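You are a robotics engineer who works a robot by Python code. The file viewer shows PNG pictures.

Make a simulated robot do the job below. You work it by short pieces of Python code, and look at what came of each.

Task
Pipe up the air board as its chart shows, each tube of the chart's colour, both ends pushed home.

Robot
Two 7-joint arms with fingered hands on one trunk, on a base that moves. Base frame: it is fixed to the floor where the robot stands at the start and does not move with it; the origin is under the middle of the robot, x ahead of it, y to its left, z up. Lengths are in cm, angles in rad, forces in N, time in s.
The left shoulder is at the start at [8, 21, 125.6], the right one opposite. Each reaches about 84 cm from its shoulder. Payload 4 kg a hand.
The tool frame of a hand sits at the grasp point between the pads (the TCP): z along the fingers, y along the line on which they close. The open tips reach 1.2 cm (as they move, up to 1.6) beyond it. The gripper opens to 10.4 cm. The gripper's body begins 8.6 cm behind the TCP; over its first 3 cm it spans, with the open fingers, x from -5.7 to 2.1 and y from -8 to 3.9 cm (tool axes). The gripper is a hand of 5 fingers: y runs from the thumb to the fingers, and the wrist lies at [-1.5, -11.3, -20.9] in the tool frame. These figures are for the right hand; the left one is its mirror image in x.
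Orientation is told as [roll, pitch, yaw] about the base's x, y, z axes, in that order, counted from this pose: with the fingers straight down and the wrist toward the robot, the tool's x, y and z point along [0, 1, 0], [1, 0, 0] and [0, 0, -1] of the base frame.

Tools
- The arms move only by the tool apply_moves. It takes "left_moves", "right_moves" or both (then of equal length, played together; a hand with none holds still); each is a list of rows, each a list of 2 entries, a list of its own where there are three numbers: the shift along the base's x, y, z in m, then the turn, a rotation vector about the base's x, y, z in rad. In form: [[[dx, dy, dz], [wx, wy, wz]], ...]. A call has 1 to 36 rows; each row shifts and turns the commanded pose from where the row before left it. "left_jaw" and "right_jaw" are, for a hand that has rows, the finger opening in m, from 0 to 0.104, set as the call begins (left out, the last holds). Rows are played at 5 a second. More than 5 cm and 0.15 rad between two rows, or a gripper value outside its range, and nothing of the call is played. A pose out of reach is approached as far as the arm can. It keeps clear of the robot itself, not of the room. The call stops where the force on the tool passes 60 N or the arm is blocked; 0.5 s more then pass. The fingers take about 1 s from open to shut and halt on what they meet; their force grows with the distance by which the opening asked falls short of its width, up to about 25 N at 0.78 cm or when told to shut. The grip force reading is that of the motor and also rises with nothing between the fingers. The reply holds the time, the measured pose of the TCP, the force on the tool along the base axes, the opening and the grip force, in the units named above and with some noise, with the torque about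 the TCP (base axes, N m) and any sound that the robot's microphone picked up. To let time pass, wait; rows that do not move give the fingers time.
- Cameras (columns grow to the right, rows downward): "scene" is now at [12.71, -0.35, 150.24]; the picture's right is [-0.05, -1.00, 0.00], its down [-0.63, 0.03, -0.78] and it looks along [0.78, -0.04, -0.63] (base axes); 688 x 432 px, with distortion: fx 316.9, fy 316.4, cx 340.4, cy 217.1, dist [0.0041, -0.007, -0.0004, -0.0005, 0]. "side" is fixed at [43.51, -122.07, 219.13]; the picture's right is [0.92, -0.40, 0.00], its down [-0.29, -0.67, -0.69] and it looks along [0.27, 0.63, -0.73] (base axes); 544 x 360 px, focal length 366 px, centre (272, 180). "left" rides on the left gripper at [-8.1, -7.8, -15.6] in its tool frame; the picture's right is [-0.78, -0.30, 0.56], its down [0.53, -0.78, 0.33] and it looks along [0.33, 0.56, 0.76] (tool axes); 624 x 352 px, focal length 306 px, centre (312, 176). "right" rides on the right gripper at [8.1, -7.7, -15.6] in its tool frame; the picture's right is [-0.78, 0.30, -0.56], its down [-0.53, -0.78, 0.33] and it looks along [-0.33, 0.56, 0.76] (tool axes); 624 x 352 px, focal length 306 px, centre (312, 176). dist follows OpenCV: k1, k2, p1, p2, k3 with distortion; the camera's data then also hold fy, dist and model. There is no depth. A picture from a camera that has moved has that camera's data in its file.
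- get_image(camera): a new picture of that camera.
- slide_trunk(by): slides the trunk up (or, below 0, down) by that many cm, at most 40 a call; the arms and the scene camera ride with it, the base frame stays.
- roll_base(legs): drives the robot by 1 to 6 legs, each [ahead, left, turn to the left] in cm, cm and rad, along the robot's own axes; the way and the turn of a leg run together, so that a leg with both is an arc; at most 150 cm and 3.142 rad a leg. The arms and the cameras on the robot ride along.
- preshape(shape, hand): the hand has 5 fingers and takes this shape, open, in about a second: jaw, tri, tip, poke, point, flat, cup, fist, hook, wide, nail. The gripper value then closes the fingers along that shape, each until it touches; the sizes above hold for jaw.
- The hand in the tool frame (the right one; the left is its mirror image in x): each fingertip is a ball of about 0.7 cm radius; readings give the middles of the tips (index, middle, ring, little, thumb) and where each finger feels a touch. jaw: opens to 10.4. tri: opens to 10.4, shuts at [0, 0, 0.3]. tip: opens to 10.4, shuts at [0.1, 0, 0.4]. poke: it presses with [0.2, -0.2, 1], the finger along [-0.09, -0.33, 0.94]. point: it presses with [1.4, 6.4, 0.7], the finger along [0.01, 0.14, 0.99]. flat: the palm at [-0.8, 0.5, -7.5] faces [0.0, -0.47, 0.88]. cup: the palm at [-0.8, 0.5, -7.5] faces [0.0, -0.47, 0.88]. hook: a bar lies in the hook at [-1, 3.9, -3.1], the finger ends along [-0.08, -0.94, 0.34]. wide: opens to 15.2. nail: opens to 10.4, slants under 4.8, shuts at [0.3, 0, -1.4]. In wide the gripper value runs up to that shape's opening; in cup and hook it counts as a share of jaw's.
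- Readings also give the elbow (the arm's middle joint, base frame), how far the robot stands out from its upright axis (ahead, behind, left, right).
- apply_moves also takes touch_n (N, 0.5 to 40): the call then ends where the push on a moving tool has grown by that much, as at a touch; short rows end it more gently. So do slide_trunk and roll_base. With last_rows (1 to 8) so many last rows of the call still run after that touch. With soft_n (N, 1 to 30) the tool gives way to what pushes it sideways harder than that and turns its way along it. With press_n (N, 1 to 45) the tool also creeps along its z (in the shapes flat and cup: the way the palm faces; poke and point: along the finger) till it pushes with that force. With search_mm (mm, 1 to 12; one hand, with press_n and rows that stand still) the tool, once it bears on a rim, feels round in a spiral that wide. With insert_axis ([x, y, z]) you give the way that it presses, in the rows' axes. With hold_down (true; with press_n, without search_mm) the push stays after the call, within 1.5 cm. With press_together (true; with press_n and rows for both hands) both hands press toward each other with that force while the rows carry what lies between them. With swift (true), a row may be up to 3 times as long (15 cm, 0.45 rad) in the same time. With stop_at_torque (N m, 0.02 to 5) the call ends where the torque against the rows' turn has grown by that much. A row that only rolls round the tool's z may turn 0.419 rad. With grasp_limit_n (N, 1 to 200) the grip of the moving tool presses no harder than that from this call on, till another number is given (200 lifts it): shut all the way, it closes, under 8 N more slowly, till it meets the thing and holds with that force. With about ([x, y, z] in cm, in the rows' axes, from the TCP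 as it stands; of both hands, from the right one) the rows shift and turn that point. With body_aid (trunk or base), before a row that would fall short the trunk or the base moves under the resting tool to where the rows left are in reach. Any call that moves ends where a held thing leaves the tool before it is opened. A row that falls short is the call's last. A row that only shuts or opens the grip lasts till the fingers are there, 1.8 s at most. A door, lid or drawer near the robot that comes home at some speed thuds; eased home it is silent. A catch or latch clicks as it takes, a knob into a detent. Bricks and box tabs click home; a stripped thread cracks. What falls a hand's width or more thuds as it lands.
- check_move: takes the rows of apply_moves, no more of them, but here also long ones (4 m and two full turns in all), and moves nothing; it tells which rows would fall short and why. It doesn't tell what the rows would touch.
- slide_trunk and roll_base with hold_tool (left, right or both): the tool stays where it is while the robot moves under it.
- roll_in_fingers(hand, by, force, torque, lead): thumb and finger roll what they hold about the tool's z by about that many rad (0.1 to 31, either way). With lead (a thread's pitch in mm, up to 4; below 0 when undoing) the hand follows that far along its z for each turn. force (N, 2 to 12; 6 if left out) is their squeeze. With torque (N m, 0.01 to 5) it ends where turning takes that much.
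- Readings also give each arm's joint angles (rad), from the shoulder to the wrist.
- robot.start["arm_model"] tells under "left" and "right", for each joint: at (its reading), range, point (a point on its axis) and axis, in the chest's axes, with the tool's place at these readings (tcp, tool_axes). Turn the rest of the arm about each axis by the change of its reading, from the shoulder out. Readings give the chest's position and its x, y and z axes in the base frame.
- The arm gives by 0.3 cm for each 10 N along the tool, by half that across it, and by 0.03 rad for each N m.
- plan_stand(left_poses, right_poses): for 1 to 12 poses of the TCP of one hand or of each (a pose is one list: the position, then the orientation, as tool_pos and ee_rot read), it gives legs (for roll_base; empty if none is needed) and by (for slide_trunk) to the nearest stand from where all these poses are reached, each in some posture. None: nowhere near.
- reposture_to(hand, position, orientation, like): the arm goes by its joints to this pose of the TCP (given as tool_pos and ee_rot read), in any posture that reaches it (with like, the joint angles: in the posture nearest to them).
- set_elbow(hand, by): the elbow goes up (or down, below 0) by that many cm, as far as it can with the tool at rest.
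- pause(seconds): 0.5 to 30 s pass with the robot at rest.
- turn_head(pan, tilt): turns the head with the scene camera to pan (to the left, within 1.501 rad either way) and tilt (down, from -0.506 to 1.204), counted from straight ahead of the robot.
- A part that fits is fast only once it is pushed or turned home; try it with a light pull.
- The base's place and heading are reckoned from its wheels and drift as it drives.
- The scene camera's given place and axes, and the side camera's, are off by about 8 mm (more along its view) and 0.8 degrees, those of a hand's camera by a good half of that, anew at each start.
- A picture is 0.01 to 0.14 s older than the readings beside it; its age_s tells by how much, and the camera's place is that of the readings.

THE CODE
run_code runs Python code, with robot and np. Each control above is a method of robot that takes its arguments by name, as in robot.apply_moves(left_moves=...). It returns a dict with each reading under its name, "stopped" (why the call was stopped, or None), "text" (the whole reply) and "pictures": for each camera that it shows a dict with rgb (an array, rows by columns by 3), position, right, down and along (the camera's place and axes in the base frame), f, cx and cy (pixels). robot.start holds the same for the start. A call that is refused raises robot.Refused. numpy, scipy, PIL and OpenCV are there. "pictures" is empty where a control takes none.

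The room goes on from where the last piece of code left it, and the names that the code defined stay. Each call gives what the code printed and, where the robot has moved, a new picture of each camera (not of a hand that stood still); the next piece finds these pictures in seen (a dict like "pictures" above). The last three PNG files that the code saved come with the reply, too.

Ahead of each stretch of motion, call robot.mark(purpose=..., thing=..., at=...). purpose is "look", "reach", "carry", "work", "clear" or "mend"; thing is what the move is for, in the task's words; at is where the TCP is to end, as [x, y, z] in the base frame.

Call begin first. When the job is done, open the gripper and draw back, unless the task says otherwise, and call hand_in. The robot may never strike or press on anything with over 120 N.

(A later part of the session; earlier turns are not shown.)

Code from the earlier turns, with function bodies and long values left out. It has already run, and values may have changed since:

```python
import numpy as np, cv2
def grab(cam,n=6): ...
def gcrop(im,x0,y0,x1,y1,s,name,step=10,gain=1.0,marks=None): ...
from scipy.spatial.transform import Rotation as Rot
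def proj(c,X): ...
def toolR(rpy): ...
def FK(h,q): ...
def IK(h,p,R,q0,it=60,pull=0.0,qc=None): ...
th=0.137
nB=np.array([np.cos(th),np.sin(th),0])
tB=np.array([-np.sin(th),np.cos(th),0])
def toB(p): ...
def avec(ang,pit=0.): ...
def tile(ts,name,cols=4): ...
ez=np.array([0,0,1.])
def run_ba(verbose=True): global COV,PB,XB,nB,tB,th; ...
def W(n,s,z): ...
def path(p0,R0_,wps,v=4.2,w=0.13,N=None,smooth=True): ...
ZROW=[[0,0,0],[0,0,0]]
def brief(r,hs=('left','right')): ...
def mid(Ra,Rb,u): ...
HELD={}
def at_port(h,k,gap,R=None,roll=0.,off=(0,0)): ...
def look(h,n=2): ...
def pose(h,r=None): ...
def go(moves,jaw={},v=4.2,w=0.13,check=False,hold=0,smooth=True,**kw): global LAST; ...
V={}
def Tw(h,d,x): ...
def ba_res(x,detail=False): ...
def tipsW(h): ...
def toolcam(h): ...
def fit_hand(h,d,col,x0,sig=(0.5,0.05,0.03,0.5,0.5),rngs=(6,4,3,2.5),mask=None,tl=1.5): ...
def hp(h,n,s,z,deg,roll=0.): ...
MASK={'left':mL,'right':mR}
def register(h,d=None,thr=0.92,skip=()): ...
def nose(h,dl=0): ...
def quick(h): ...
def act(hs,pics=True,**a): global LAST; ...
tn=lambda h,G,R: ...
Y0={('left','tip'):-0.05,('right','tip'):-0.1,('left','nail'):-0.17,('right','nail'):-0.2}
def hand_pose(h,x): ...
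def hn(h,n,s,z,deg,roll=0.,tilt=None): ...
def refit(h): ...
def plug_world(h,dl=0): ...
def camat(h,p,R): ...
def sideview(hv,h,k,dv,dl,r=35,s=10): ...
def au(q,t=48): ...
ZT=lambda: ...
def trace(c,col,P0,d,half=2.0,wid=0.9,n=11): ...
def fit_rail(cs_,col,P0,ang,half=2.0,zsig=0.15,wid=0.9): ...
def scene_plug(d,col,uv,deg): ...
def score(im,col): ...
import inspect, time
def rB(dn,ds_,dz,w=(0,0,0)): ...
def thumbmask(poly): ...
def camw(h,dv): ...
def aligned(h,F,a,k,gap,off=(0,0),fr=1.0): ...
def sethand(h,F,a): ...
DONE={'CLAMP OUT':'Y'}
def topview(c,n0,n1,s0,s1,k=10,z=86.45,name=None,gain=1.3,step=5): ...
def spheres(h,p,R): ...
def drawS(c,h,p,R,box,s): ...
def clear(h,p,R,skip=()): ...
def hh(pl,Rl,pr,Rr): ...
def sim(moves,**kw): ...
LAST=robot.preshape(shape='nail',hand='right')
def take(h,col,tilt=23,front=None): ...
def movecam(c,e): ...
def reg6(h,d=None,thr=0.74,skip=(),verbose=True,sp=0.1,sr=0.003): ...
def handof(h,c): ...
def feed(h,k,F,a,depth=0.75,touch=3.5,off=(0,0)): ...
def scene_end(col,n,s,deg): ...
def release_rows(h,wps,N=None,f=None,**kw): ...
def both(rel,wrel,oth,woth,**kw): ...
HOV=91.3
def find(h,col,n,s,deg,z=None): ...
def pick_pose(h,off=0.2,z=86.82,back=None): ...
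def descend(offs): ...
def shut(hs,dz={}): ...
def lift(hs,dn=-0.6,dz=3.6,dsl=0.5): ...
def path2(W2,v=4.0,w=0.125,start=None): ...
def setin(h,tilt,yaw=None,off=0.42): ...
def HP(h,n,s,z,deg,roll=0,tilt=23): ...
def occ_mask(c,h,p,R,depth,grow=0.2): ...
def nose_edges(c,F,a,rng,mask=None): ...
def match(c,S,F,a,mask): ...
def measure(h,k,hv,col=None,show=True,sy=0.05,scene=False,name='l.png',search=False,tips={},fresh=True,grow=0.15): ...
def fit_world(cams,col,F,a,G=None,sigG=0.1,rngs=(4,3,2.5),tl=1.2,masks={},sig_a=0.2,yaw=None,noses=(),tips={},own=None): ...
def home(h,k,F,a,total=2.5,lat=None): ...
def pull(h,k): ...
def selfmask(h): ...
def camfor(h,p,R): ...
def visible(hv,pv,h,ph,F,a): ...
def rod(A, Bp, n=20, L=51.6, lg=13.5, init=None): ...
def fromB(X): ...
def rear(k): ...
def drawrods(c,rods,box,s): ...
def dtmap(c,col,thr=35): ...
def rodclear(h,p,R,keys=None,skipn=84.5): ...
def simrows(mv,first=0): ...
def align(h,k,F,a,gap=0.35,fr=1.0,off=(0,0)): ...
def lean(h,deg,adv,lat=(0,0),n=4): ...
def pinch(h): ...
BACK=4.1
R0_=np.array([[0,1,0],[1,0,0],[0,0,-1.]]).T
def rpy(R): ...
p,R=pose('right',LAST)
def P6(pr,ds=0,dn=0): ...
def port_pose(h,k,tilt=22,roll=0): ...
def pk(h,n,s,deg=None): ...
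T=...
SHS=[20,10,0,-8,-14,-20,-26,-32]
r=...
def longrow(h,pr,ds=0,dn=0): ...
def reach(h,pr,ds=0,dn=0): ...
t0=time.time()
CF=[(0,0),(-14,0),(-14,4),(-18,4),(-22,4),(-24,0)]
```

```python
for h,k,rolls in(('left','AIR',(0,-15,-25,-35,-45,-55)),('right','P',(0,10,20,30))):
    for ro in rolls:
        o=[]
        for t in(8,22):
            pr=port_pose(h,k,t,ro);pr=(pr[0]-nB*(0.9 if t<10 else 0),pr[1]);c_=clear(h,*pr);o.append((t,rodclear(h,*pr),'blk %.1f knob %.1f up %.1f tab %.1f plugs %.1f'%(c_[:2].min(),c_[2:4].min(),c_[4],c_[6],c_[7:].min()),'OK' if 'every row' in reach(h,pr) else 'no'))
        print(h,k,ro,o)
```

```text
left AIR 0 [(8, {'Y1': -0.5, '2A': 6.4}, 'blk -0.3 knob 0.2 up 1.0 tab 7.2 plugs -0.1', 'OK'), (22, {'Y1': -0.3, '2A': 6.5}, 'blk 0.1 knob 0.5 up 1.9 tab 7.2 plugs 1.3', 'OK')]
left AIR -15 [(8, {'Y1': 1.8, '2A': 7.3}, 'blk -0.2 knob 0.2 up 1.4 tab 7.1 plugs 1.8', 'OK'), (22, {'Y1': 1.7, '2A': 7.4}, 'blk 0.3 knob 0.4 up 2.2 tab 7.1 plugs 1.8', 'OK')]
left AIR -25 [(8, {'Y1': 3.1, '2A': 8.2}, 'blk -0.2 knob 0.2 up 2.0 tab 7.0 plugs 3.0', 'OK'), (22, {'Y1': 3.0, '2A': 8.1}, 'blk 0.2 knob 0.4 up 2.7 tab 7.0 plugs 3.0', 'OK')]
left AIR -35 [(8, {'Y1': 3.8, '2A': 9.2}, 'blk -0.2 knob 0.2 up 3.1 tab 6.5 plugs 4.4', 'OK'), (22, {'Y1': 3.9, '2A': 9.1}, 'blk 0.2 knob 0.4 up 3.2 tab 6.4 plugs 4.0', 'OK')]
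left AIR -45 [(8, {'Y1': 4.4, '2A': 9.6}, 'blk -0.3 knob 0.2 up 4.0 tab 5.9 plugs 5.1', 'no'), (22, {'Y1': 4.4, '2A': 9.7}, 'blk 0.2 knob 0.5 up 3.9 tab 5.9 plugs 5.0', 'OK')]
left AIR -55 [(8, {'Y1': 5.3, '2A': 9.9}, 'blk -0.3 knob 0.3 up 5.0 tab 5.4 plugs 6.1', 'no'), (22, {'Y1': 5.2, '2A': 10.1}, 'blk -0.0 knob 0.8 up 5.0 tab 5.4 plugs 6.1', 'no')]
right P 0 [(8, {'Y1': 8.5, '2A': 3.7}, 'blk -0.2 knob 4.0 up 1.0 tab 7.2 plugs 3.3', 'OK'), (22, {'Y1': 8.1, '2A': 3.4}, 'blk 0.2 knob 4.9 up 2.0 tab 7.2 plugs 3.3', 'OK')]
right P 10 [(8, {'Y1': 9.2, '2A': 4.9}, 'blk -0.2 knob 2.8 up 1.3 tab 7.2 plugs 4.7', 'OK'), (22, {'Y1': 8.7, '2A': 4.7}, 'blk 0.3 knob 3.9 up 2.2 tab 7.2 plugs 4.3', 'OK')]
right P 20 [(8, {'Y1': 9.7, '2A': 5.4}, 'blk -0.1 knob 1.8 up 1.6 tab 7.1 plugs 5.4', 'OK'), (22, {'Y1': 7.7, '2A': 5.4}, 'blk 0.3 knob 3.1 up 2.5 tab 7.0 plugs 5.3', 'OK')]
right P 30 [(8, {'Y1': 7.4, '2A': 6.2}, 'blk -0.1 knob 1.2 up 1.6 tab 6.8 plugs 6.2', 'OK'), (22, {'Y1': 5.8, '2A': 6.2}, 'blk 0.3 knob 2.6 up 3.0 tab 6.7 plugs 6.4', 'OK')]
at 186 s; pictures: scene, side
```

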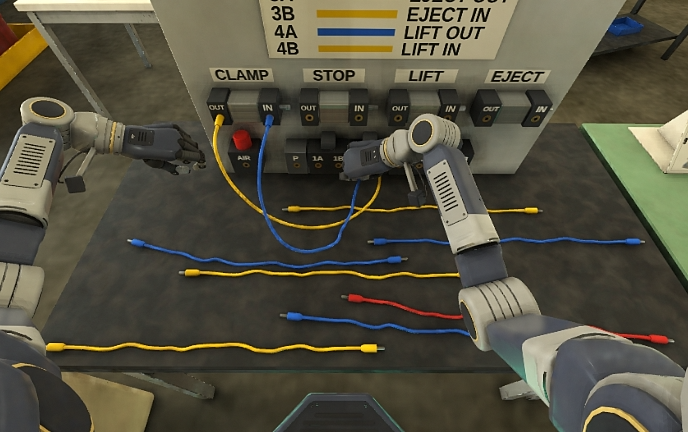

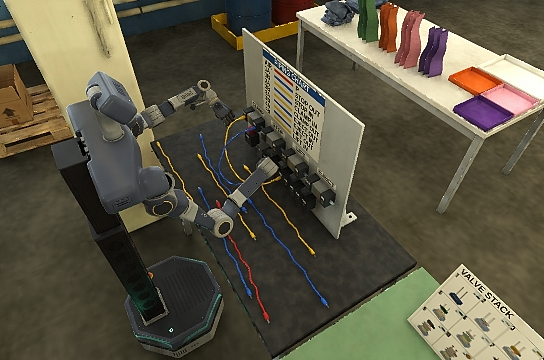

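```python
V['scene']=grab('scene',6);cs=reg6('scene',thr=0.85)
EL=scene_end('R',61,-21.9,83);ER=scene_end('R',53,-78.4,-95)
def hover(h,E,ahead=0.5): F,ang=E;G=toB(F-avec(ang)*(BACK-ahead));return HP(h,G[0],G[1],HOV,np.degrees(ang-th),tilt=25)
hl=hover('left',EL);hr=hover('right',ER)
pl,Rl=pose('left');pr,Rr=pose('right')
wl=[(W(70,10,100),mid(Rl,hl[1],0.35)),(W(60,-8,99),mid(Rl,hl[1],0.75)),(hl[0]+ez*3.5+tB*2,mid(Rl,hl[1],0.97)),hl]
wr=[(W(81,-33,100),mid(Rr,hr[1],0.2)),(W(64,-60,101),mid(Rr,hr[1],0.7)),(hr[0]+ez*3.5+tB*2+nB*1,mid(Rr,hr[1],0.96)),hr]
mv=both('right',wr,'left',wl);simrows(mv,first=4)
```

```text
scene reg 10 ports dB [-0.02  0.01  0.  ] mrad [-0.2 -0.3  0.4] rms 0.07
scene: front [ 61.08 -20.65  86.74] heading 81.2 rms 0.21 neck [ 60.45 -24.7   86.74]
scene: front [ 52.78 -80.    86.74] heading -97.4 rms 0.23 neck [ 53.31 -75.93  86.74]
right board 0.4 table 4.4 plugs -0.4 rods {'Y1': (5.5, 4), '2A': (6.4, 4)} step 4.7 0.112
left board 5.9 table 4.5 plugs 6.0 rods {'Y1': (7.4, 4), '2A': (9.6, 10)} step 3.4 0.088
hands 21.7; 21 rows: left hand would fall short: row 12, 13, 14, 16, 17, 18, 19, 20, 21 (row 12: the arm would meet the robot's body; short by 2.1 cm and 0.052 rad; another posture of the arm reaches the last pose; with body_aid the robot looks for a place from which the rows are in reach)
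at 186 s; pictures: scene, side
```

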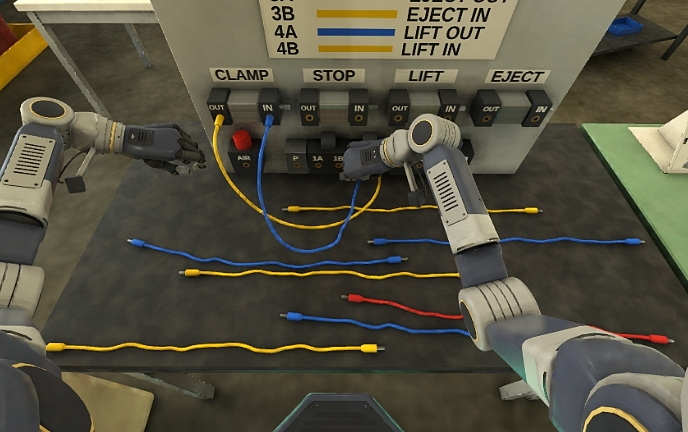

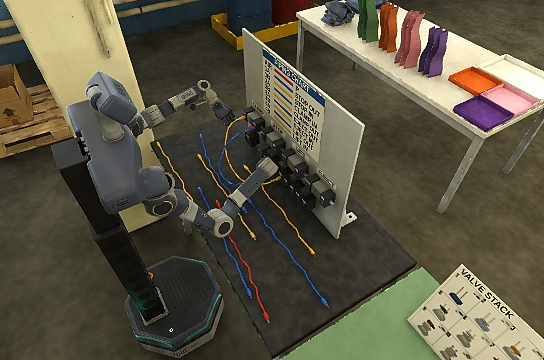

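```python
def chk(mv): return robot.check_move(**mv)['text'].split('\n')[0][:210]
pg=HP('left',60.45,-24.7,86.85,81,tilt=25)
for nm,w_ in {'a':[(W(70,10,98),mid(Rl,hl[1],0.35)),(W(62,-8,94),mid(Rl,hl[1],0.8)),hl,pg],
 'b':[(W(70,10,104),mid(Rl,hl[1],0.2)),(W(66,-8,104),mid(Rl,hl[1],0.45)),(W(62,-22,97),mid(Rl,hl[1],0.8)),hl,pg],
 'c':[(W(70,10,100),mid(Rl,hl[1],0.6)),(W(62,-4,95),mid(Rl,hl[1],1)),hl,pg],
 'd':[(W(70,10,100),mid(Rl,hl[1],0.1)),(W(63,-8,97),mid(Rl,hl[1],0.3)),(W(61,-22,94),mid(Rl,hl[1],0.6)),hl,pg],
 'e':[hl,pg]}.items():
    rows=path(pl,Rl,w_);print(nm,len(rows),chk({'left_moves':rows}))
print(reach('left',hl),reach('left',pg))
```

```text
a 17 every row is in reach
b 19 every row is in reach
c 20 every row is in reach
d 21 every row is in reach
e 18 every row is in reach
every row is in reach every row is in reach
at 186 s; pictures: scene, side
```

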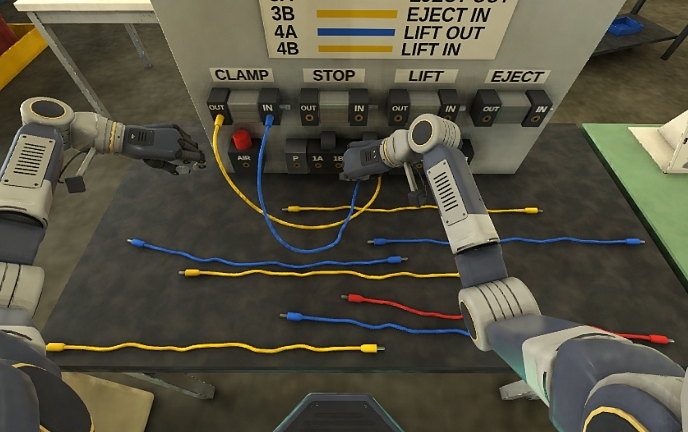

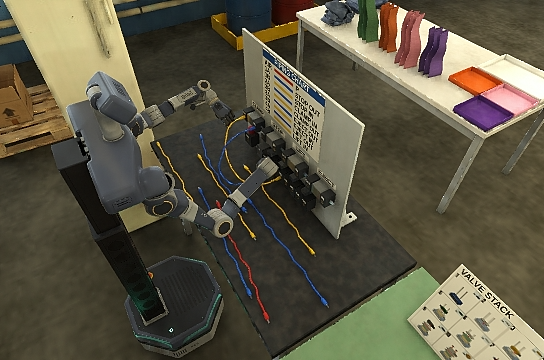

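```python
wl=[(W(70,10,97.5),mid(Rl,hl[1],0.35)),(W(62,-8,94),mid(Rl,hl[1],0.8)),hl]
mv=both('right',wr,'left',wl);simrows(mv,first=4)
if 'every row' in chk(mv):
    robot.mark(purpose='reach',thing='red tube, both ends',at=hr[0].round(1).tolist())
    r=act(['left','right'],**mv,right_jaw=0.013)
    def findE(h,col,E): G=toB(E[0]-avec(E[1])*BACK);return find(h,col,G[0],G[1],np.degrees(E[1]-th))
    tile(findE('left','R',EL)+findE('right','R',ER),'l.png',cols=2)
```

```text
right board 0.4 table 4.4 plugs -0.4 rods {'Y1': (5.5, 4), '2A': (6.4, 4)} step 4.7 0.112
left board 5.9 table 4.5 plugs 6.2 rods {'Y1': (7.4, 4), '2A': (5.6, 12)} step 3.0 0.085
hands 21.7; 21 rows: every row is in reach
t=192.8 stopped=None
 left B[ 60.603 -23.433  89.96 ] rpy[0.442, 0.0, -0.018] F_B[-0.4 -0.1 -0.2] tq[-0.02, 0.02, -0.04] open 1.42 grip 0.0 tips [[-0.29, 1.47, -1.43], [-0.33, -1.34, -1.45]] q[1.134, -0.538, -1.983, 1.665, -1.18, -1.478, 0.372] elbB[ 27. -10. 100.]
 right B[ 53.166 -77.403  90.   ] rpy[-0.431, -0.002, 0.013] F_B[ 0.2 -0.4  0. ] tq[0.0, -0.03, 0.02] open 1.45 grip 0.1 tips [[0.29, 1.47, -1.49], [0.22, -1.47, -1.49]] q[1.025, 0.178, 0.304, 1.812, 0.421, -1.381, -1.311] elbB[ 37. -43.  96.]
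  left joints allow a turn about the tool's z of: [2.618, -1.92]
  right joints allow a turn about the tool's z of: [4.363, -3.491]
left reg 3 ports dB [0.06 0.07 0.03] mrad [2.7 0.8 0.9] rms 0.07
left neck [ 60.42 -24.62  86.74] heading 81.1 rms 0.25 edge -0.15 n=152
right no ports
right neck [ 53.18 -75.71  86.74] heading -97.8 rms 0.22 edge -0.15 n=162
at 193 s; pictures: scene, right, left, side, l.png
```

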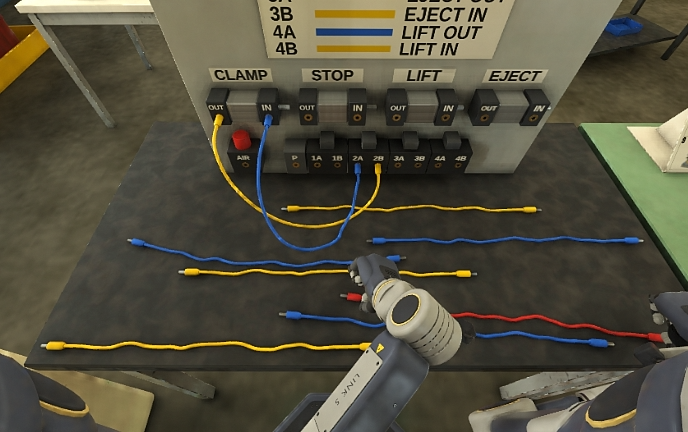

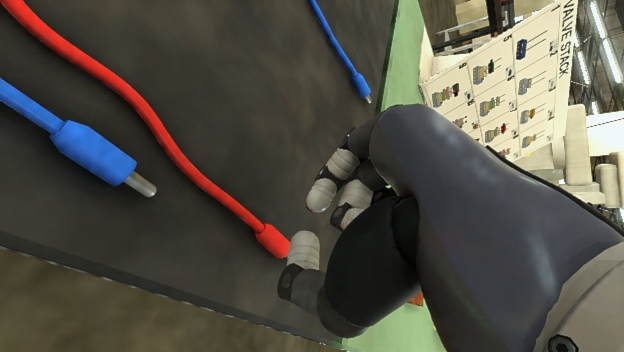

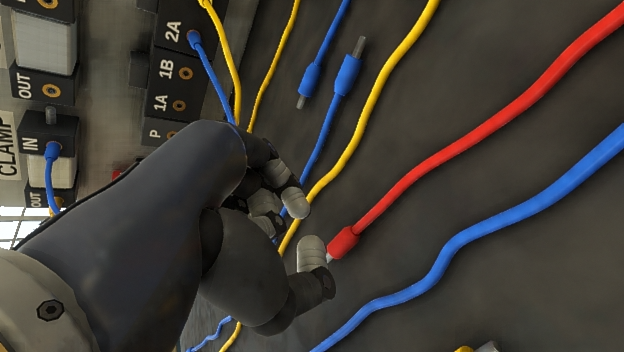

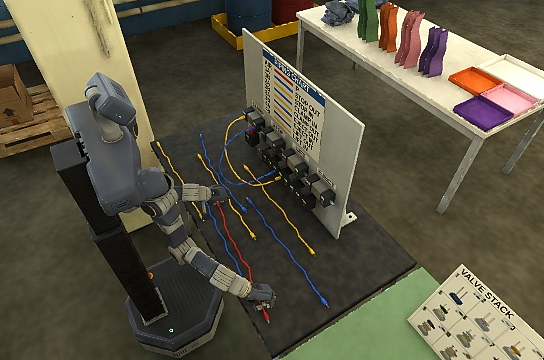

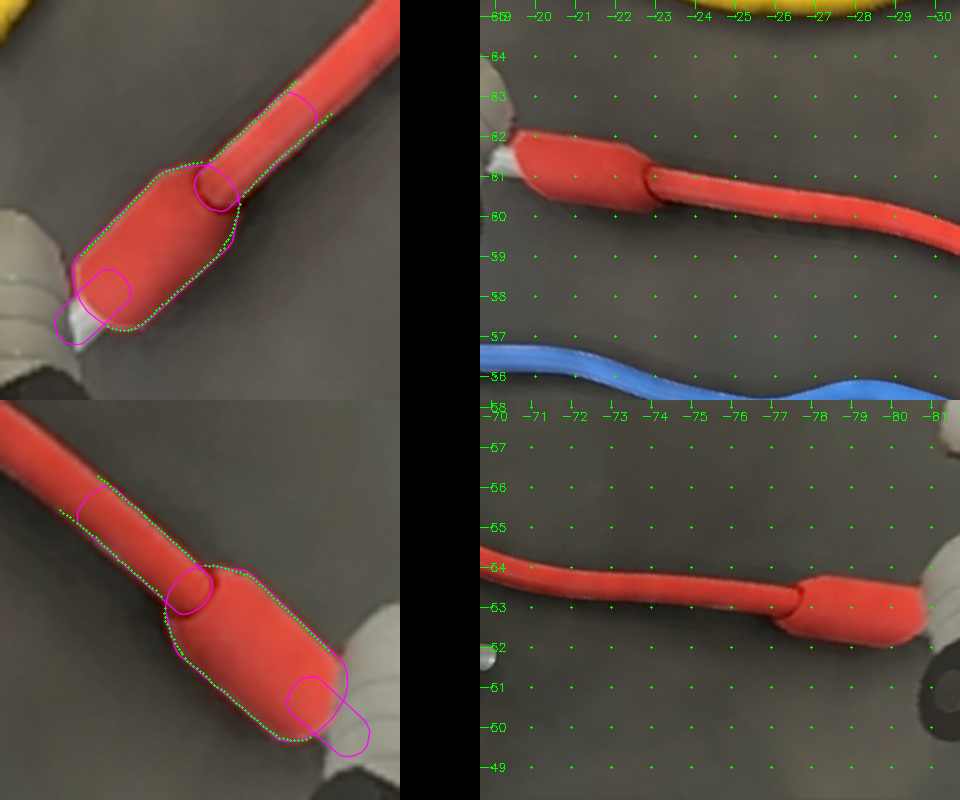

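```python
def descend(offs,z=86.7):
    P={h:pick_pose(h,o,z) for h,o in offs.items()}
    mv=path2({h:[(p+ez*1.4,R),(p,R)] for h,(p,R) in P.items()},v=1.3,w=0.06)
    for k in mv: mv[k]=mv[k]+[ZROW]
    t=chk(mv)
    if 'every row' not in t: print(t);return None
    r=act(list(P),**mv)
    for h in P: print(h,tipsW(h).round(2).tolist(),toB(pose(h)[0]-P[h][0]).round(2))
    return [gcrop(V[h]['rgb'],250,170,370,290,4,None,gain=1.5) for h in P]
def grip(offs,col):
    i0=descend(offs)
    if i0 is None: return
    hs=list(offs);fz={h:LAST[h+'_force'][2] for h in hs}
    if max(tipsW(h)[:,2].mean() for h in hs)>87.08: print('too high');tile(i0,'l.png');return False
    i1=shut(hs,{h:float(np.clip((fz[h]-3.5)*0.04,-0.14,0.05)) for h in hs})
    tile(i0+i1+[take(h,col) for h in hs],'l.png',cols=len(hs)*3);return True
def take(h,col,tilt=23,front=None):
    x,sd_,im=fit_hand(h,V[h],col,[np.radians(tilt),-0.05,Y0[h,'nail'],0.38,front or BACK],sig=(0.12,0.06,0.05,0.15,0.3),mask=MASK[h],tl=2.0,rngs=(4,3,2.5))
    print(h,'in hand: tilt,yaw',np.degrees(x[:2]).round(1),'y,off,front,edge',x[2:].round(2))
    HELD[h]=dict(x=x[:5].copy(),col=col);HELD[h]['F'],HELD[h]['a']=hand_pose(h,x);return cv2.resize(im,(480,480))
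grip({'left':0.05,'right':0.0},'R')
```

```text
span start 54.4 max 54.4 end 53.2
t=194.3 stopped=None
 left B[ 60.662 -23.946  85.72 ] rpy[0.432, -0.001, -0.01] F_B[0.5 0.1 3.1] tq[-0.06, -0.01, -0.03] open 1.42 grip 0.1 tips [[-0.29, 1.47, -1.43], [-0.12, -1.32, -1.57]] q[1.127, -0.482, -1.958, 1.552, -1.143, -1.41, 0.504] elbB[27. -9. 98.]
 right B[ 53.219 -76.522  85.83 ] rpy[-0.436, 0.0, 0.004] F_B[-0.3 -1.2  0.9] tq[0.02, 0.01, -0.01] open 1.45 grip 0.0 tips [[0.29, 1.47, -1.49], [0.22, -1.47, -1.49]] q[0.997, 0.084, 0.295, 1.756, 0.436, -1.22, -1.33] elbB[ 35. -40.  95.]
  left_touch: [[-0.61, 1.0, -0.74], None, None, None, [-0.78, -0.88, -0.75]]
  left joints allow a turn about the tool's z of: [2.269, -1.92]
  right joints allow a turn about the tool's z of: [4.363, -1.571]
left [[61.96, -25.0, 86.79], [59.21, -24.49, 86.99]] [-0.01 -0.05  0.08]
right [[54.99, -75.81, 86.84], [52.06, -75.47, 86.87]] [0.14 0.02 0.12]
t=195.4 stopped=None
 left B[ 60.942 -23.824  85.67 ] rpy[0.431, -0.003, -0.012] F_B[2.4 0.6 4.9] tq[-0.05, -0.01, 0.03] open 0.36 grip 0.0 tips [[-0.42, 0.47, -1.36], [-0.34, -1.36, -1.57]] q[1.131, -0.482, -1.958, 1.555, -1.141, -1.407, 0.501] elbB[27. -9. 98.]
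 right B[ 53.371 -76.513  85.87 ] rpy[-0.436, -0.002, 0.004] F_B[ 0.8 -0.1  2.3] tq[0.0, -0.03, 0.0] open 0.00 grip 4.9 tips [[0.39, 0.69, -1.22], [0.15, -1.09, -1.45]] q[0.997, 0.084, 0.295, 1.758, 0.438, -1.218, -1.33] elbB[ 35. -40.  95.]
  left_mean force: [1.88, -0.2, 4.97]
  left_touch: [[-0.81, 0.5, -0.67], None, None, None, None]
  right_mean force: [0.34, 0.02, 1.97]
  right_touch: [[0.76, 0.15, -0.64], None, None, None, None]
  left joints allow a turn about the tool's z of: [2.269, -1.92]
  right joints allow a turn about the tool's z of: [4.363, -1.571]
left [[61.18, -24.82, 86.76], [59.36, -24.56, 86.98]]
right [[54.2, -75.7, 86.54], [52.42, -75.58, 86.85]]
left in hand: tilt,yaw [18. -3.] y,off,front,edge [-0.19  0.71  4.32 -0.19]
right in hand: tilt,yaw [19.4 -4.4] y,off,front,edge [-0.2   0.3   4.17 -0.2 ]
at 196 s; pictures: scene, right, left, side
```

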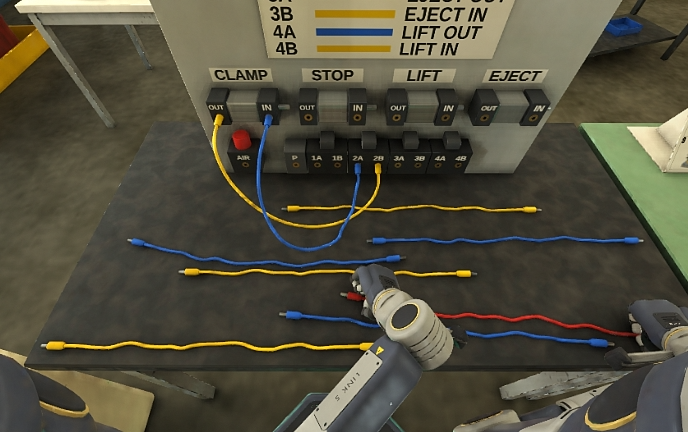

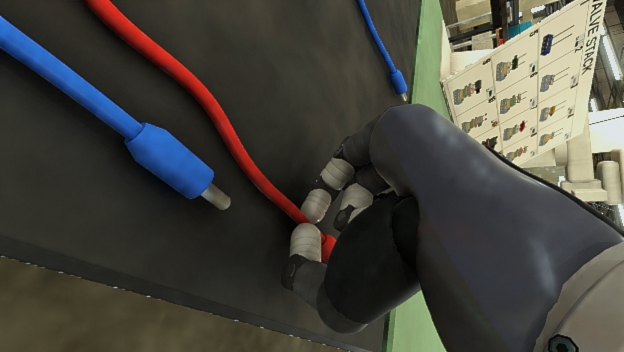

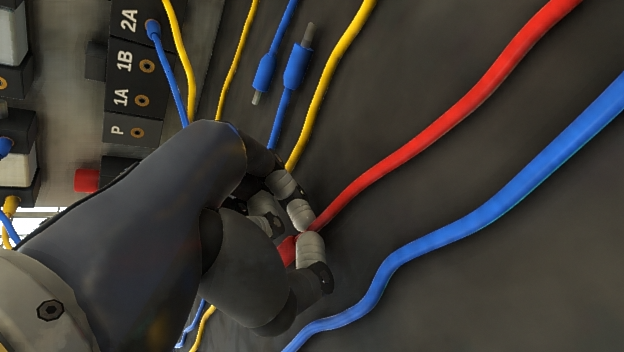

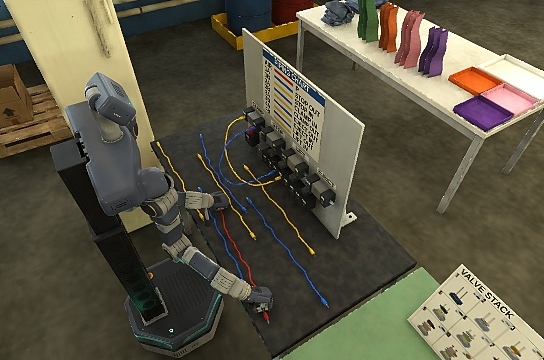

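```python
def now(hs=('left','right')):
    global LAST
    for h in hs:
        d=look(h,2);V[h]=d
    rd=d['reading'];
    if 'left_opening' in rd: LAST=rd;brief(rd,hs)
    else: print(rd.keys())
now()
tile([gcrop(V[h]['rgb'],250,170,370,290,5,None,gain=1.5) for h in('left','right')],'l.png')
```

```text
dict_keys(['stopped', 'text', 'taken'])
at 196 s; pictures: l.png
```

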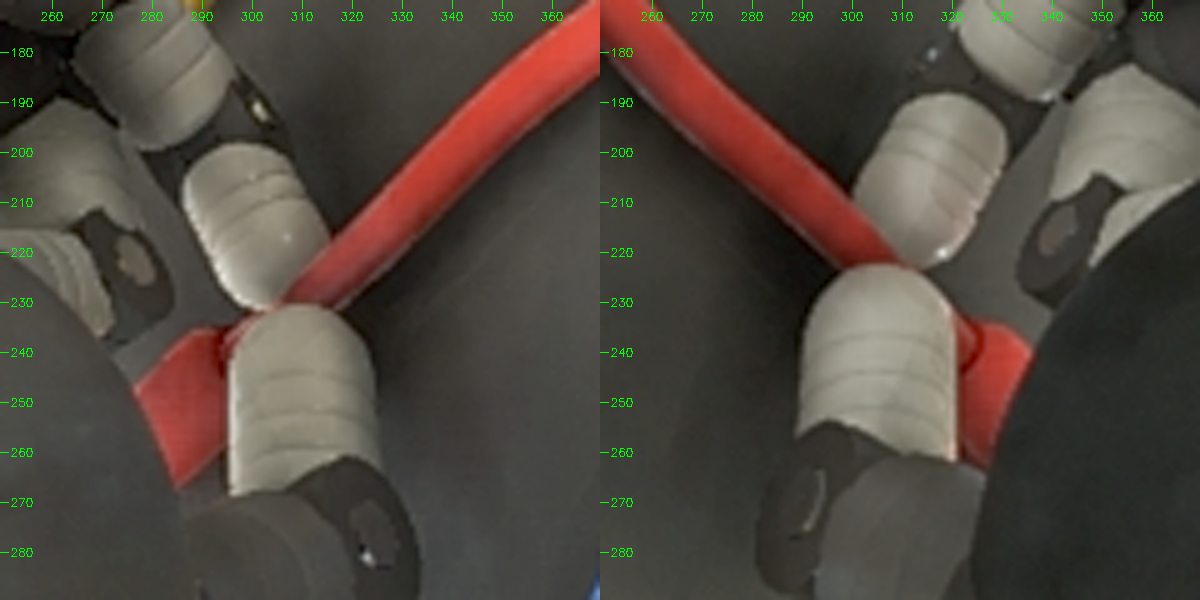

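```python
def lift(vec,thing):
    a={}
    for h,(dn,ds_,dz) in vec.items():
        a[h+'_moves']=[rB(0,0,0.6),rB(dn*0.15,ds_*0.15,0.9),rB(dn*0.4,ds_*0.4,(dz-1.5)/2),rB(dn*0.45,ds_*0.45,(dz-1.5)/2)]
    t=chk(a)
    if 'every row' not in t: print(t);return
    h=list(vec)[-1];robot.mark(purpose='carry',thing=thing,at=(pose(h)[0]+fromB(vec[h])[0]).round(1).tolist())
    r=act(list(vec),**a)
    tile([take(h,HELD[h]['col']) for h in vec]+[gcrop(V[h]['rgb'],250,170,370,290,4,None,gain=1.5) for h in vec],'l.png')
lift({'left':(0.3,1.5,3.4),'right':(0.5,2.5,3.4)},'red tube to AIR and P')
```

```text
t=197.6 stopped=None
 left B[ 61.009 -22.551  88.84 ] rpy[0.433, 0.002, -0.011] F_B[-0.4  0.1 -0.1] tq[0.01, 0.01, 0.0] open 0.00 grip 2.6 tips [[-0.51, 0.41, -1.34], [-0.27, -1.3, -1.57]] q[1.124, -0.501, -1.951, 1.667, -1.143, -1.457, 0.391] elbB[27. -9. 99.]
 right B[ 53.956 -74.071  88.94 ] rpy[-0.436, 0.0, 0.004] F_B[ 0.3 -0.3 -0.5] tq[0.03, 0.01, 0.0] open 0.00 grip 2.9 tips [[0.4, 0.65, -1.32], [0.32, -1.02, -1.37]] q[0.962, 0.054, 0.272, 1.899, 0.396, -1.3, -1.227] elbB[ 35. -39.  96.]
  left joints allow a turn about the tool's z of: [2.443, -1.92]
  right joints allow a turn about the tool's z of: [4.363, -1.222]
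left in hand: tilt,yaw [10.2  1.3] y,off,front,edge [-0.19  0.77  4.06 -0.13]
right in hand: tilt,yaw [20.4 -3.5] y,off,front,edge [-0.2   0.32  4.12 -0.21]
at 198 s; pictures: scene, right, left, side, l.png
```

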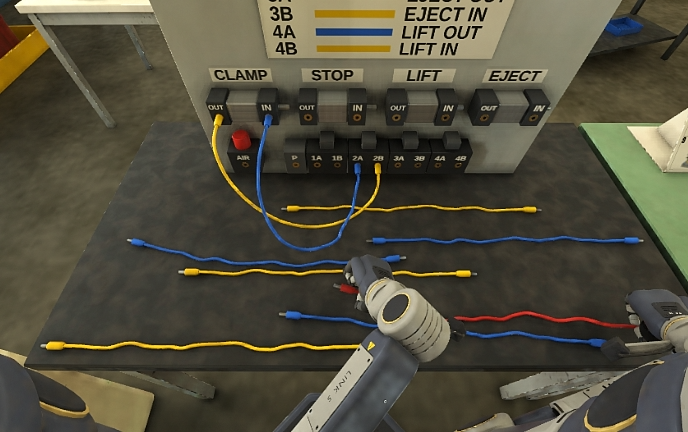

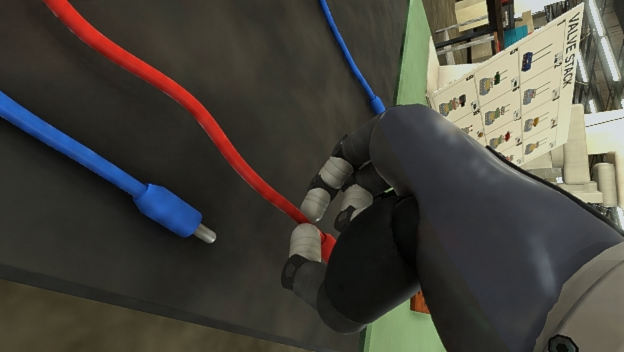

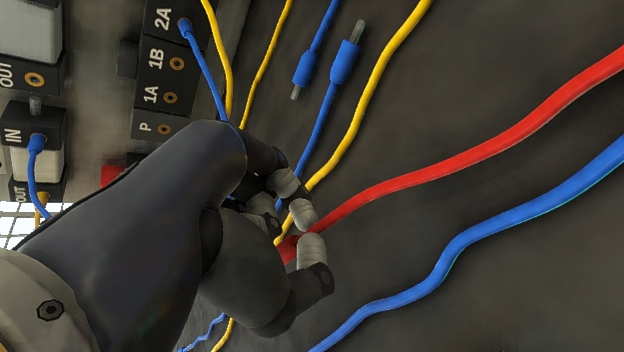

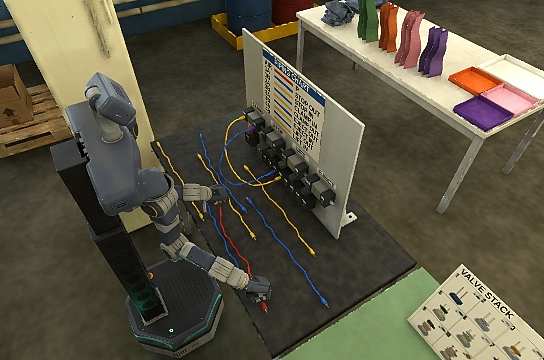

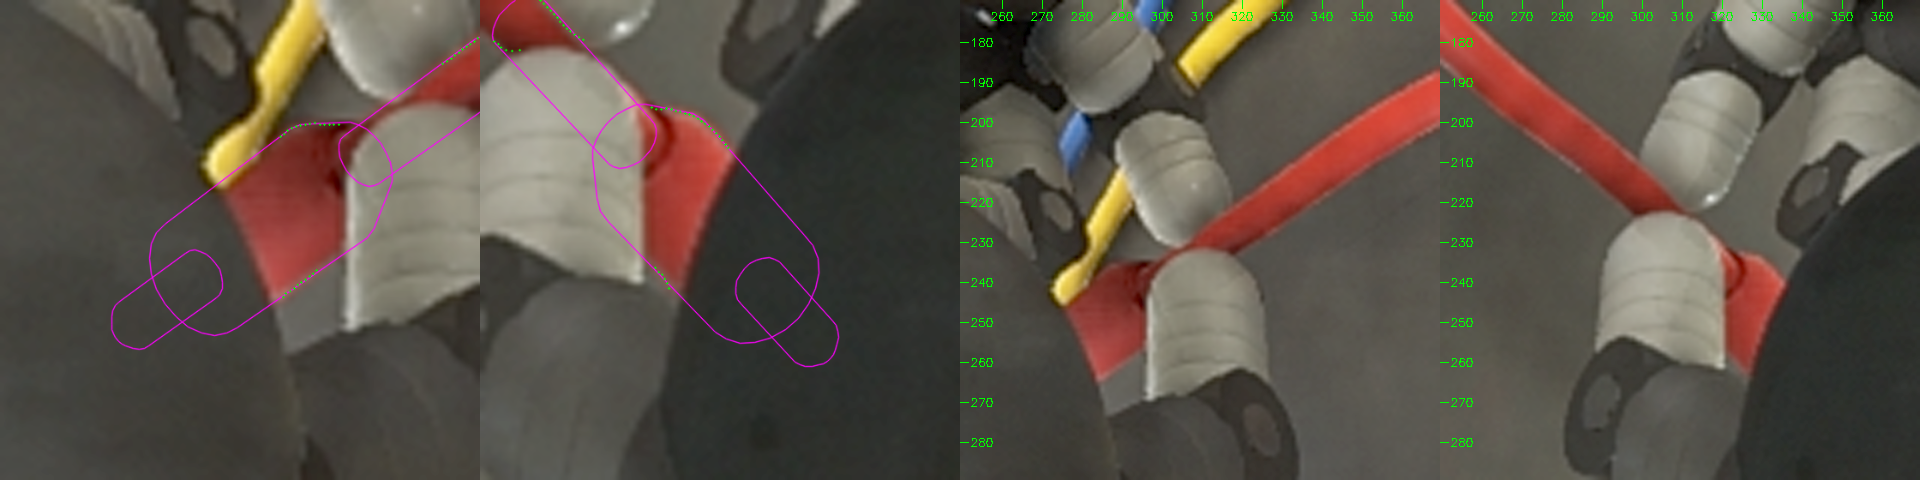

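```python
def tipy(h): return (LAST[h+'_fingertips'][0][1]+LAST[h+'_fingertips'][4][1])/2
def take(h,col,tilt=22,front=None):
    y=0.3*Y0[h,'nail']+0.7*(tipy(h)+0.02)
    x,sd_,im=fit_hand(h,V[h],col,[np.radians(tilt),-0.05,y,0.38,front or BACK],sig=(0.14,0.06,0.08,0.1,0.3),mask=MASK[h],tl=2.0,rngs=(4,3,2.5))
    print(h,'in hand: tilt,yaw',np.degrees(x[:2]).round(1),'y,off,front,edge',x[2:].round(2))
    HELD[h]=dict(x=x[:5].copy(),col=col);HELD[h]['F'],HELD[h]['a']=hand_pose(h,x);return cv2.resize(im,(480,480))
take('left','R');take('right','R')
TL=at_port('left','AIR',2.2,roll=np.radians(-25));WR=HP('right',79.5,-20,100,0,0,22)
W2={'left':[HP('left',62,-12,94,70,tilt=24),HP('left',63,4,96.5,35,-8,tilt=20),HP('left',72,8,95.5,3,-22,tilt=16),(TL[0]-nB*2+tB*0.8,TL[1]),TL],
    'right':[HP('right',57,-59,96,-85,tilt=25),HP('right',60,-34,102,-45,tilt=24),HP('right',68,-24,103,-10,tilt=22),(WR[0]-nB*2+ez*0.7,WR[1]),WR]}
mv=path2(W2,v=3.6,w=0.11);simrows(mv)
H=HELD['left'];print(visible('right',WR,'left',TL,TL[0]+TL[1]@H['F'],TL[1]@H['a']))
```

```text
left in hand: tilt,yaw [15.8  4.4] y,off,front,edge [-0.38  0.42  3.99 -0.2 ]
right in hand: tilt,yaw [19.7 -4. ] y,off,front,edge [-0.17  0.36  4.12 -0.21]
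span start 52.2 max 52.2 end 23.5
left board 3.4 table 3.8 plugs 3.8 rods {'Y1': (0.9, 20), '2A': (5.1, 6)} step 3.9 0.112
right board 7.8 table 3.9 plugs 9.9 rods {'Y1': (7.2, 21), '2A': (7.3, 21)} step 4.1 0.109
hands 16.8; 22 rows: left hand would fall short: row 14 (row 14: the arm would meet the robot's body; short by 1.1 cm and 0.087 rad; another posture of the arm reaches the last pose; with body_aid the robot looks for a place from which the rows are in reach)
right hand would fall short: row 8, 9, 10, 11, 12, 13 (row 8: the arm would meet the robot's body; short by 0.6 cm and 0.017 rad; another posture of the arm reaches the last pose; with body_aid the robot looks for a place from which the rows are in reach)
([1, 1, 1, 1, 1, 0], array([365., 103.]), 'dist 40 elev 28 az 32')
at 198 s; pictures: scene, side
```

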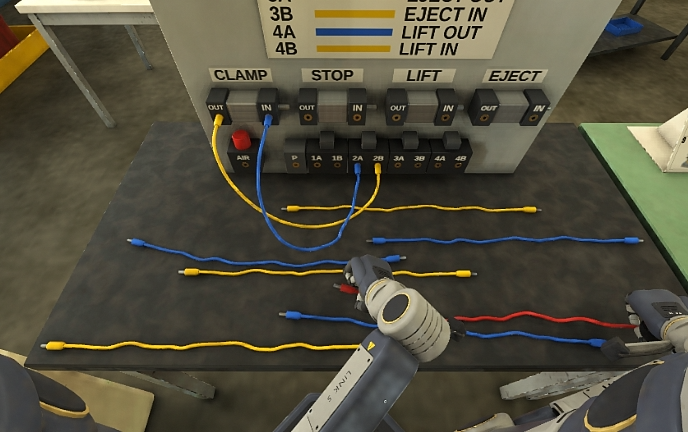

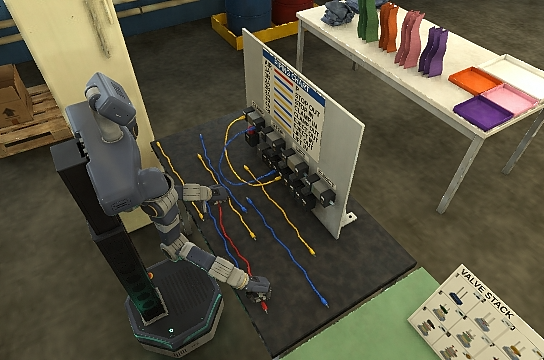

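```python
setin('left',17,1,0.42)
TL=at_port('left','AIR',2.2,roll=np.radians(-27))
for nm,(L_,R_) in {'a':([HP('left',62.5,-12,93,72,tilt=24),HP('left',67,6,95.5,42,-5,tilt=22),HP('left',76,10,95.5,8,-20,tilt=18)],[HP('right',62,-59,95,-80,tilt=25),HP('right',68,-36,101,-40,tilt=24),HP('right',74,-25,102,-10,tilt=22)]),
 'b':([HP('left',62.5,-12,93,72,tilt=24),HP('left',68,9,95.5,50,0,tilt=22),HP('left',79,11,95.5,12,-15,tilt=18)],[HP('right',64,-59,95,-75,tilt=25),HP('right',71,-35,101,-40,tilt=24),HP('right',76,-25,102,-10,tilt=22)])}.items():
    W2={'left':L_+[(TL[0]-nB*1.2+tB*1.2,TL[1]),TL],'right':R_+[(WR[0]-nB*1.2+ez*0.5,WR[1]),WR]}
    mv=path2(W2,v=3.6,w=0.11);print(nm);simrows(mv)
    if 'every row' in chk(mv):break
```

```text
span start 52.2 max 52.2 end 23.4
a
left board 3.7 table 3.6 plugs 3.9 rods {'Y1': (1.3, 21), '2A': (3.4, 6)} step 4.1 0.110
right board 7.8 table 3.6 plugs 9.9 rods {'Y1': (7.2, 21), '2A': (7.3, 21)} step 3.9 0.100
hands 16.9; 22 rows: every row is in reach
at 198 s; pictures: scene, side
```

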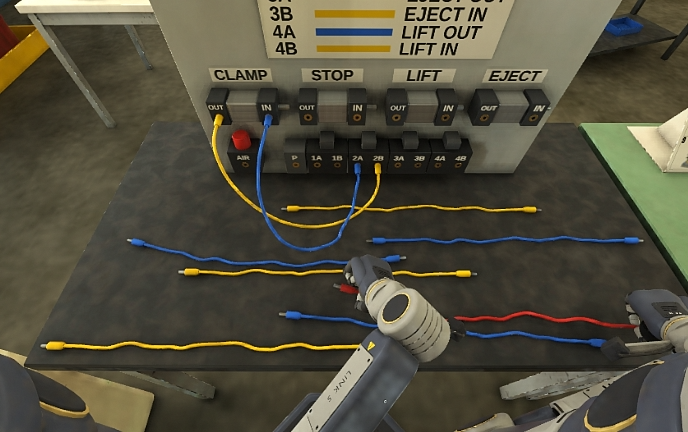

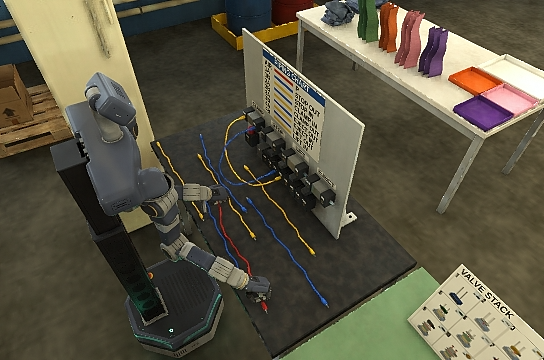

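```python
robot.mark(purpose='carry',thing='red tube to AIR and P',at=TL[0].round(1).tolist())
r=act(['left','right'],**mv)
FL,aL=measure('left','AIR','right',search=True,sy=0.1)
```

```text
t=203.7 stopped=None
 left B[83.955  2.677 93.28 ] rpy[0.289, -0.474, -1.41] F_B[-0.3  0.2 -0.8] tq[0.02, -0.02, 0.02] open 0.00 grip 3.2 tips [[-0.51, 0.41, -1.34], [-0.29, -1.27, -1.52]] q[0.913, 1.11, -1.496, 0.915, 2.358, -1.206, -1.941] elbB[ 49.  25. 112.]
 right B[ 80.374 -19.834  98.91 ] rpy[-0.383, 0.0, 1.711] F_B[ 0.1 -0.5 -0.5] tq[0.0, -0.02, 0.02] open 0.00 grip 2.6 tips [[0.32, 0.55, -1.36], [0.31, -1.11, -1.44]] q[0.087, 0.679, -0.442, 1.531, 0.754, -1.518, -1.145] elbB[ 52. -42. 101.]
  left joints allow a turn about the tool's z of: [1.396, -1.745]
  right joints allow a turn about the tool's z of: [4.363, -2.618]
search [ 4.2 -6.   2.6  4. ]
left nose-port [-2.49  0.62  1.87] axis [0.925 0.151 0.348] sd [0.05 0.12 0.08] edge [-1.  -1.3] behind 4.03 tilt -5.1 yaw 2.5 Gres [ 0.   -0.12 -0.05]
at 204 s; pictures: scene, right, left, side, l.png
```

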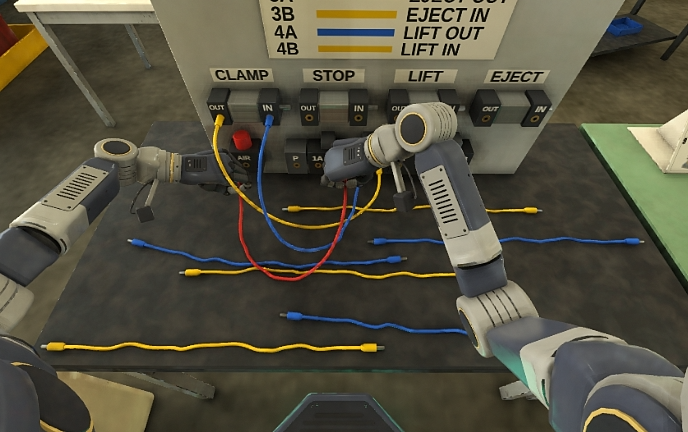

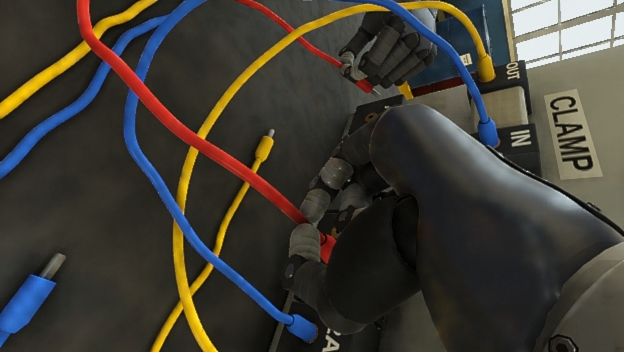

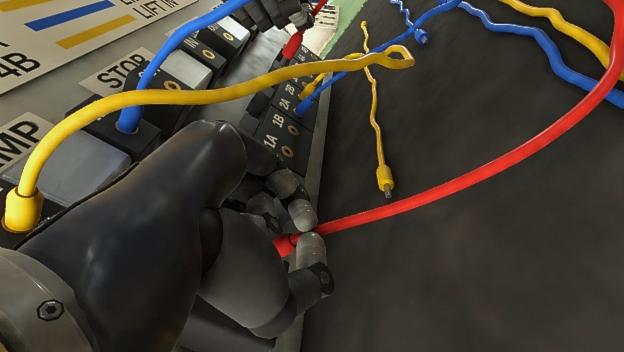

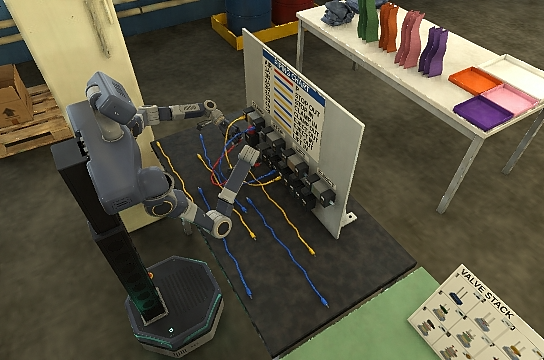

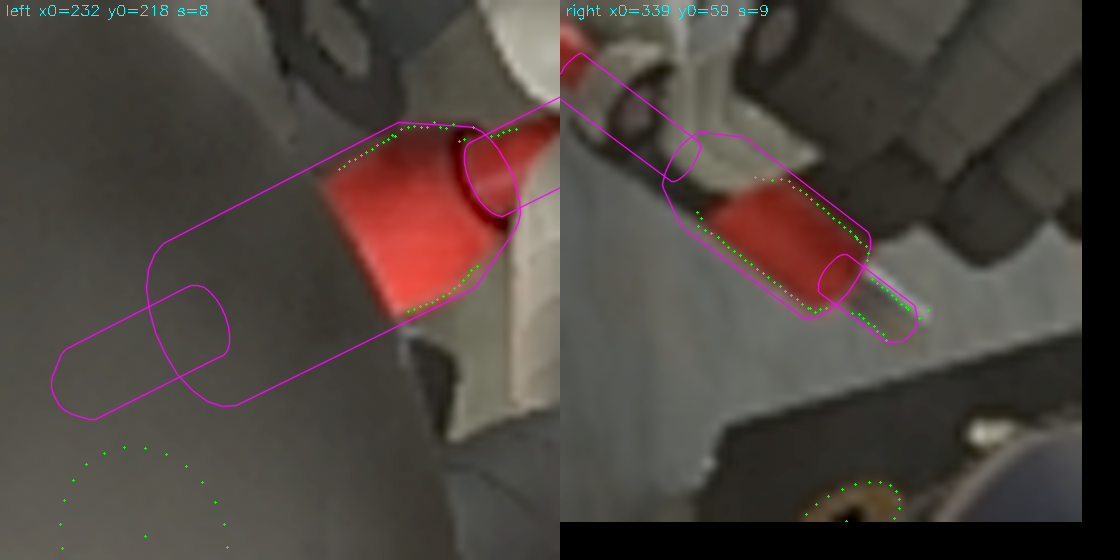

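```python
for fr in(1,0.7,0.55,0.45,0.35):
    pA,RA=aligned('left',FL,aL,'AIR',-0.5,fr=fr);a_=RA@HELD['left']['a'];c_=clear('left',pA,RA)
    print(fr,'misalign %.0f'%np.degrees(np.arccos(a_@nB)),'blk %.2f knob %.2f up %.1f'%(c_[1],c_[2],c_[4]),rodclear('left',pA,RA),reach('left',(pA,RA))[:20])
V['right']=look('right',4);c=reg6('right');p,R=handof('left',reg6('left'))
a0=drawS(c,'left',p,R,(330,10,450,130),6);a1=gcrop(c['rgb'],330,10,450,130,6,None,gain=1.7)
tile([a0,a1],'r.png')
V['scene']=grab('scene',4);cs=reg6('scene',thr=0.85)
cor=[W(90.8,s,z) for s in(0.4,6.4) for z in(91.2,98.4)]+[W(93.3,3.4,101.5),W(91.5,3.4,101.5)]
gcrop(cs['rgb'],215,120,285,180,12,'s.png',gain=1.7,marks=proj(cs,cor));
```

```text
1 misalign 0 blk -0.80 knob -1.10 up 1.8 {'Y1': 3.3, '2A': 8.5} every row is in reac
0.7 misalign 7 blk -0.48 knob -0.46 up 2.2 {'Y1': 3.4, '2A': 8.3} every row is in reac
0.55 misalign 10 blk -0.27 knob -0.04 up 2.5 {'Y1': 3.4, '2A': 8.3} every row is in reac
0.45 misalign 12 blk -0.14 knob 0.24 up 2.7 {'Y1': 3.5, '2A': 8.3} every row is in reac
0.35 misalign 15 blk -0.00 knob 0.52 up 3.0 {'Y1': 3.5, '2A': 8.2} every row is in reac
right reg 1 ports dB [-0.01  0.02  0.02] mrad [ 0.9 -0.2  0.5] rms 0.03
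left reg 4 ports dB [-0.02  0.05 -0.05] mrad [0.3 1.1 0.5] rms 0.09
scene reg 7 ports dB [-0.01 -0.01  0.01] mrad [-0.2 -0.1  0.4] rms 0.06
at 204 s; pictures: scene, side, r.png, s.png
```

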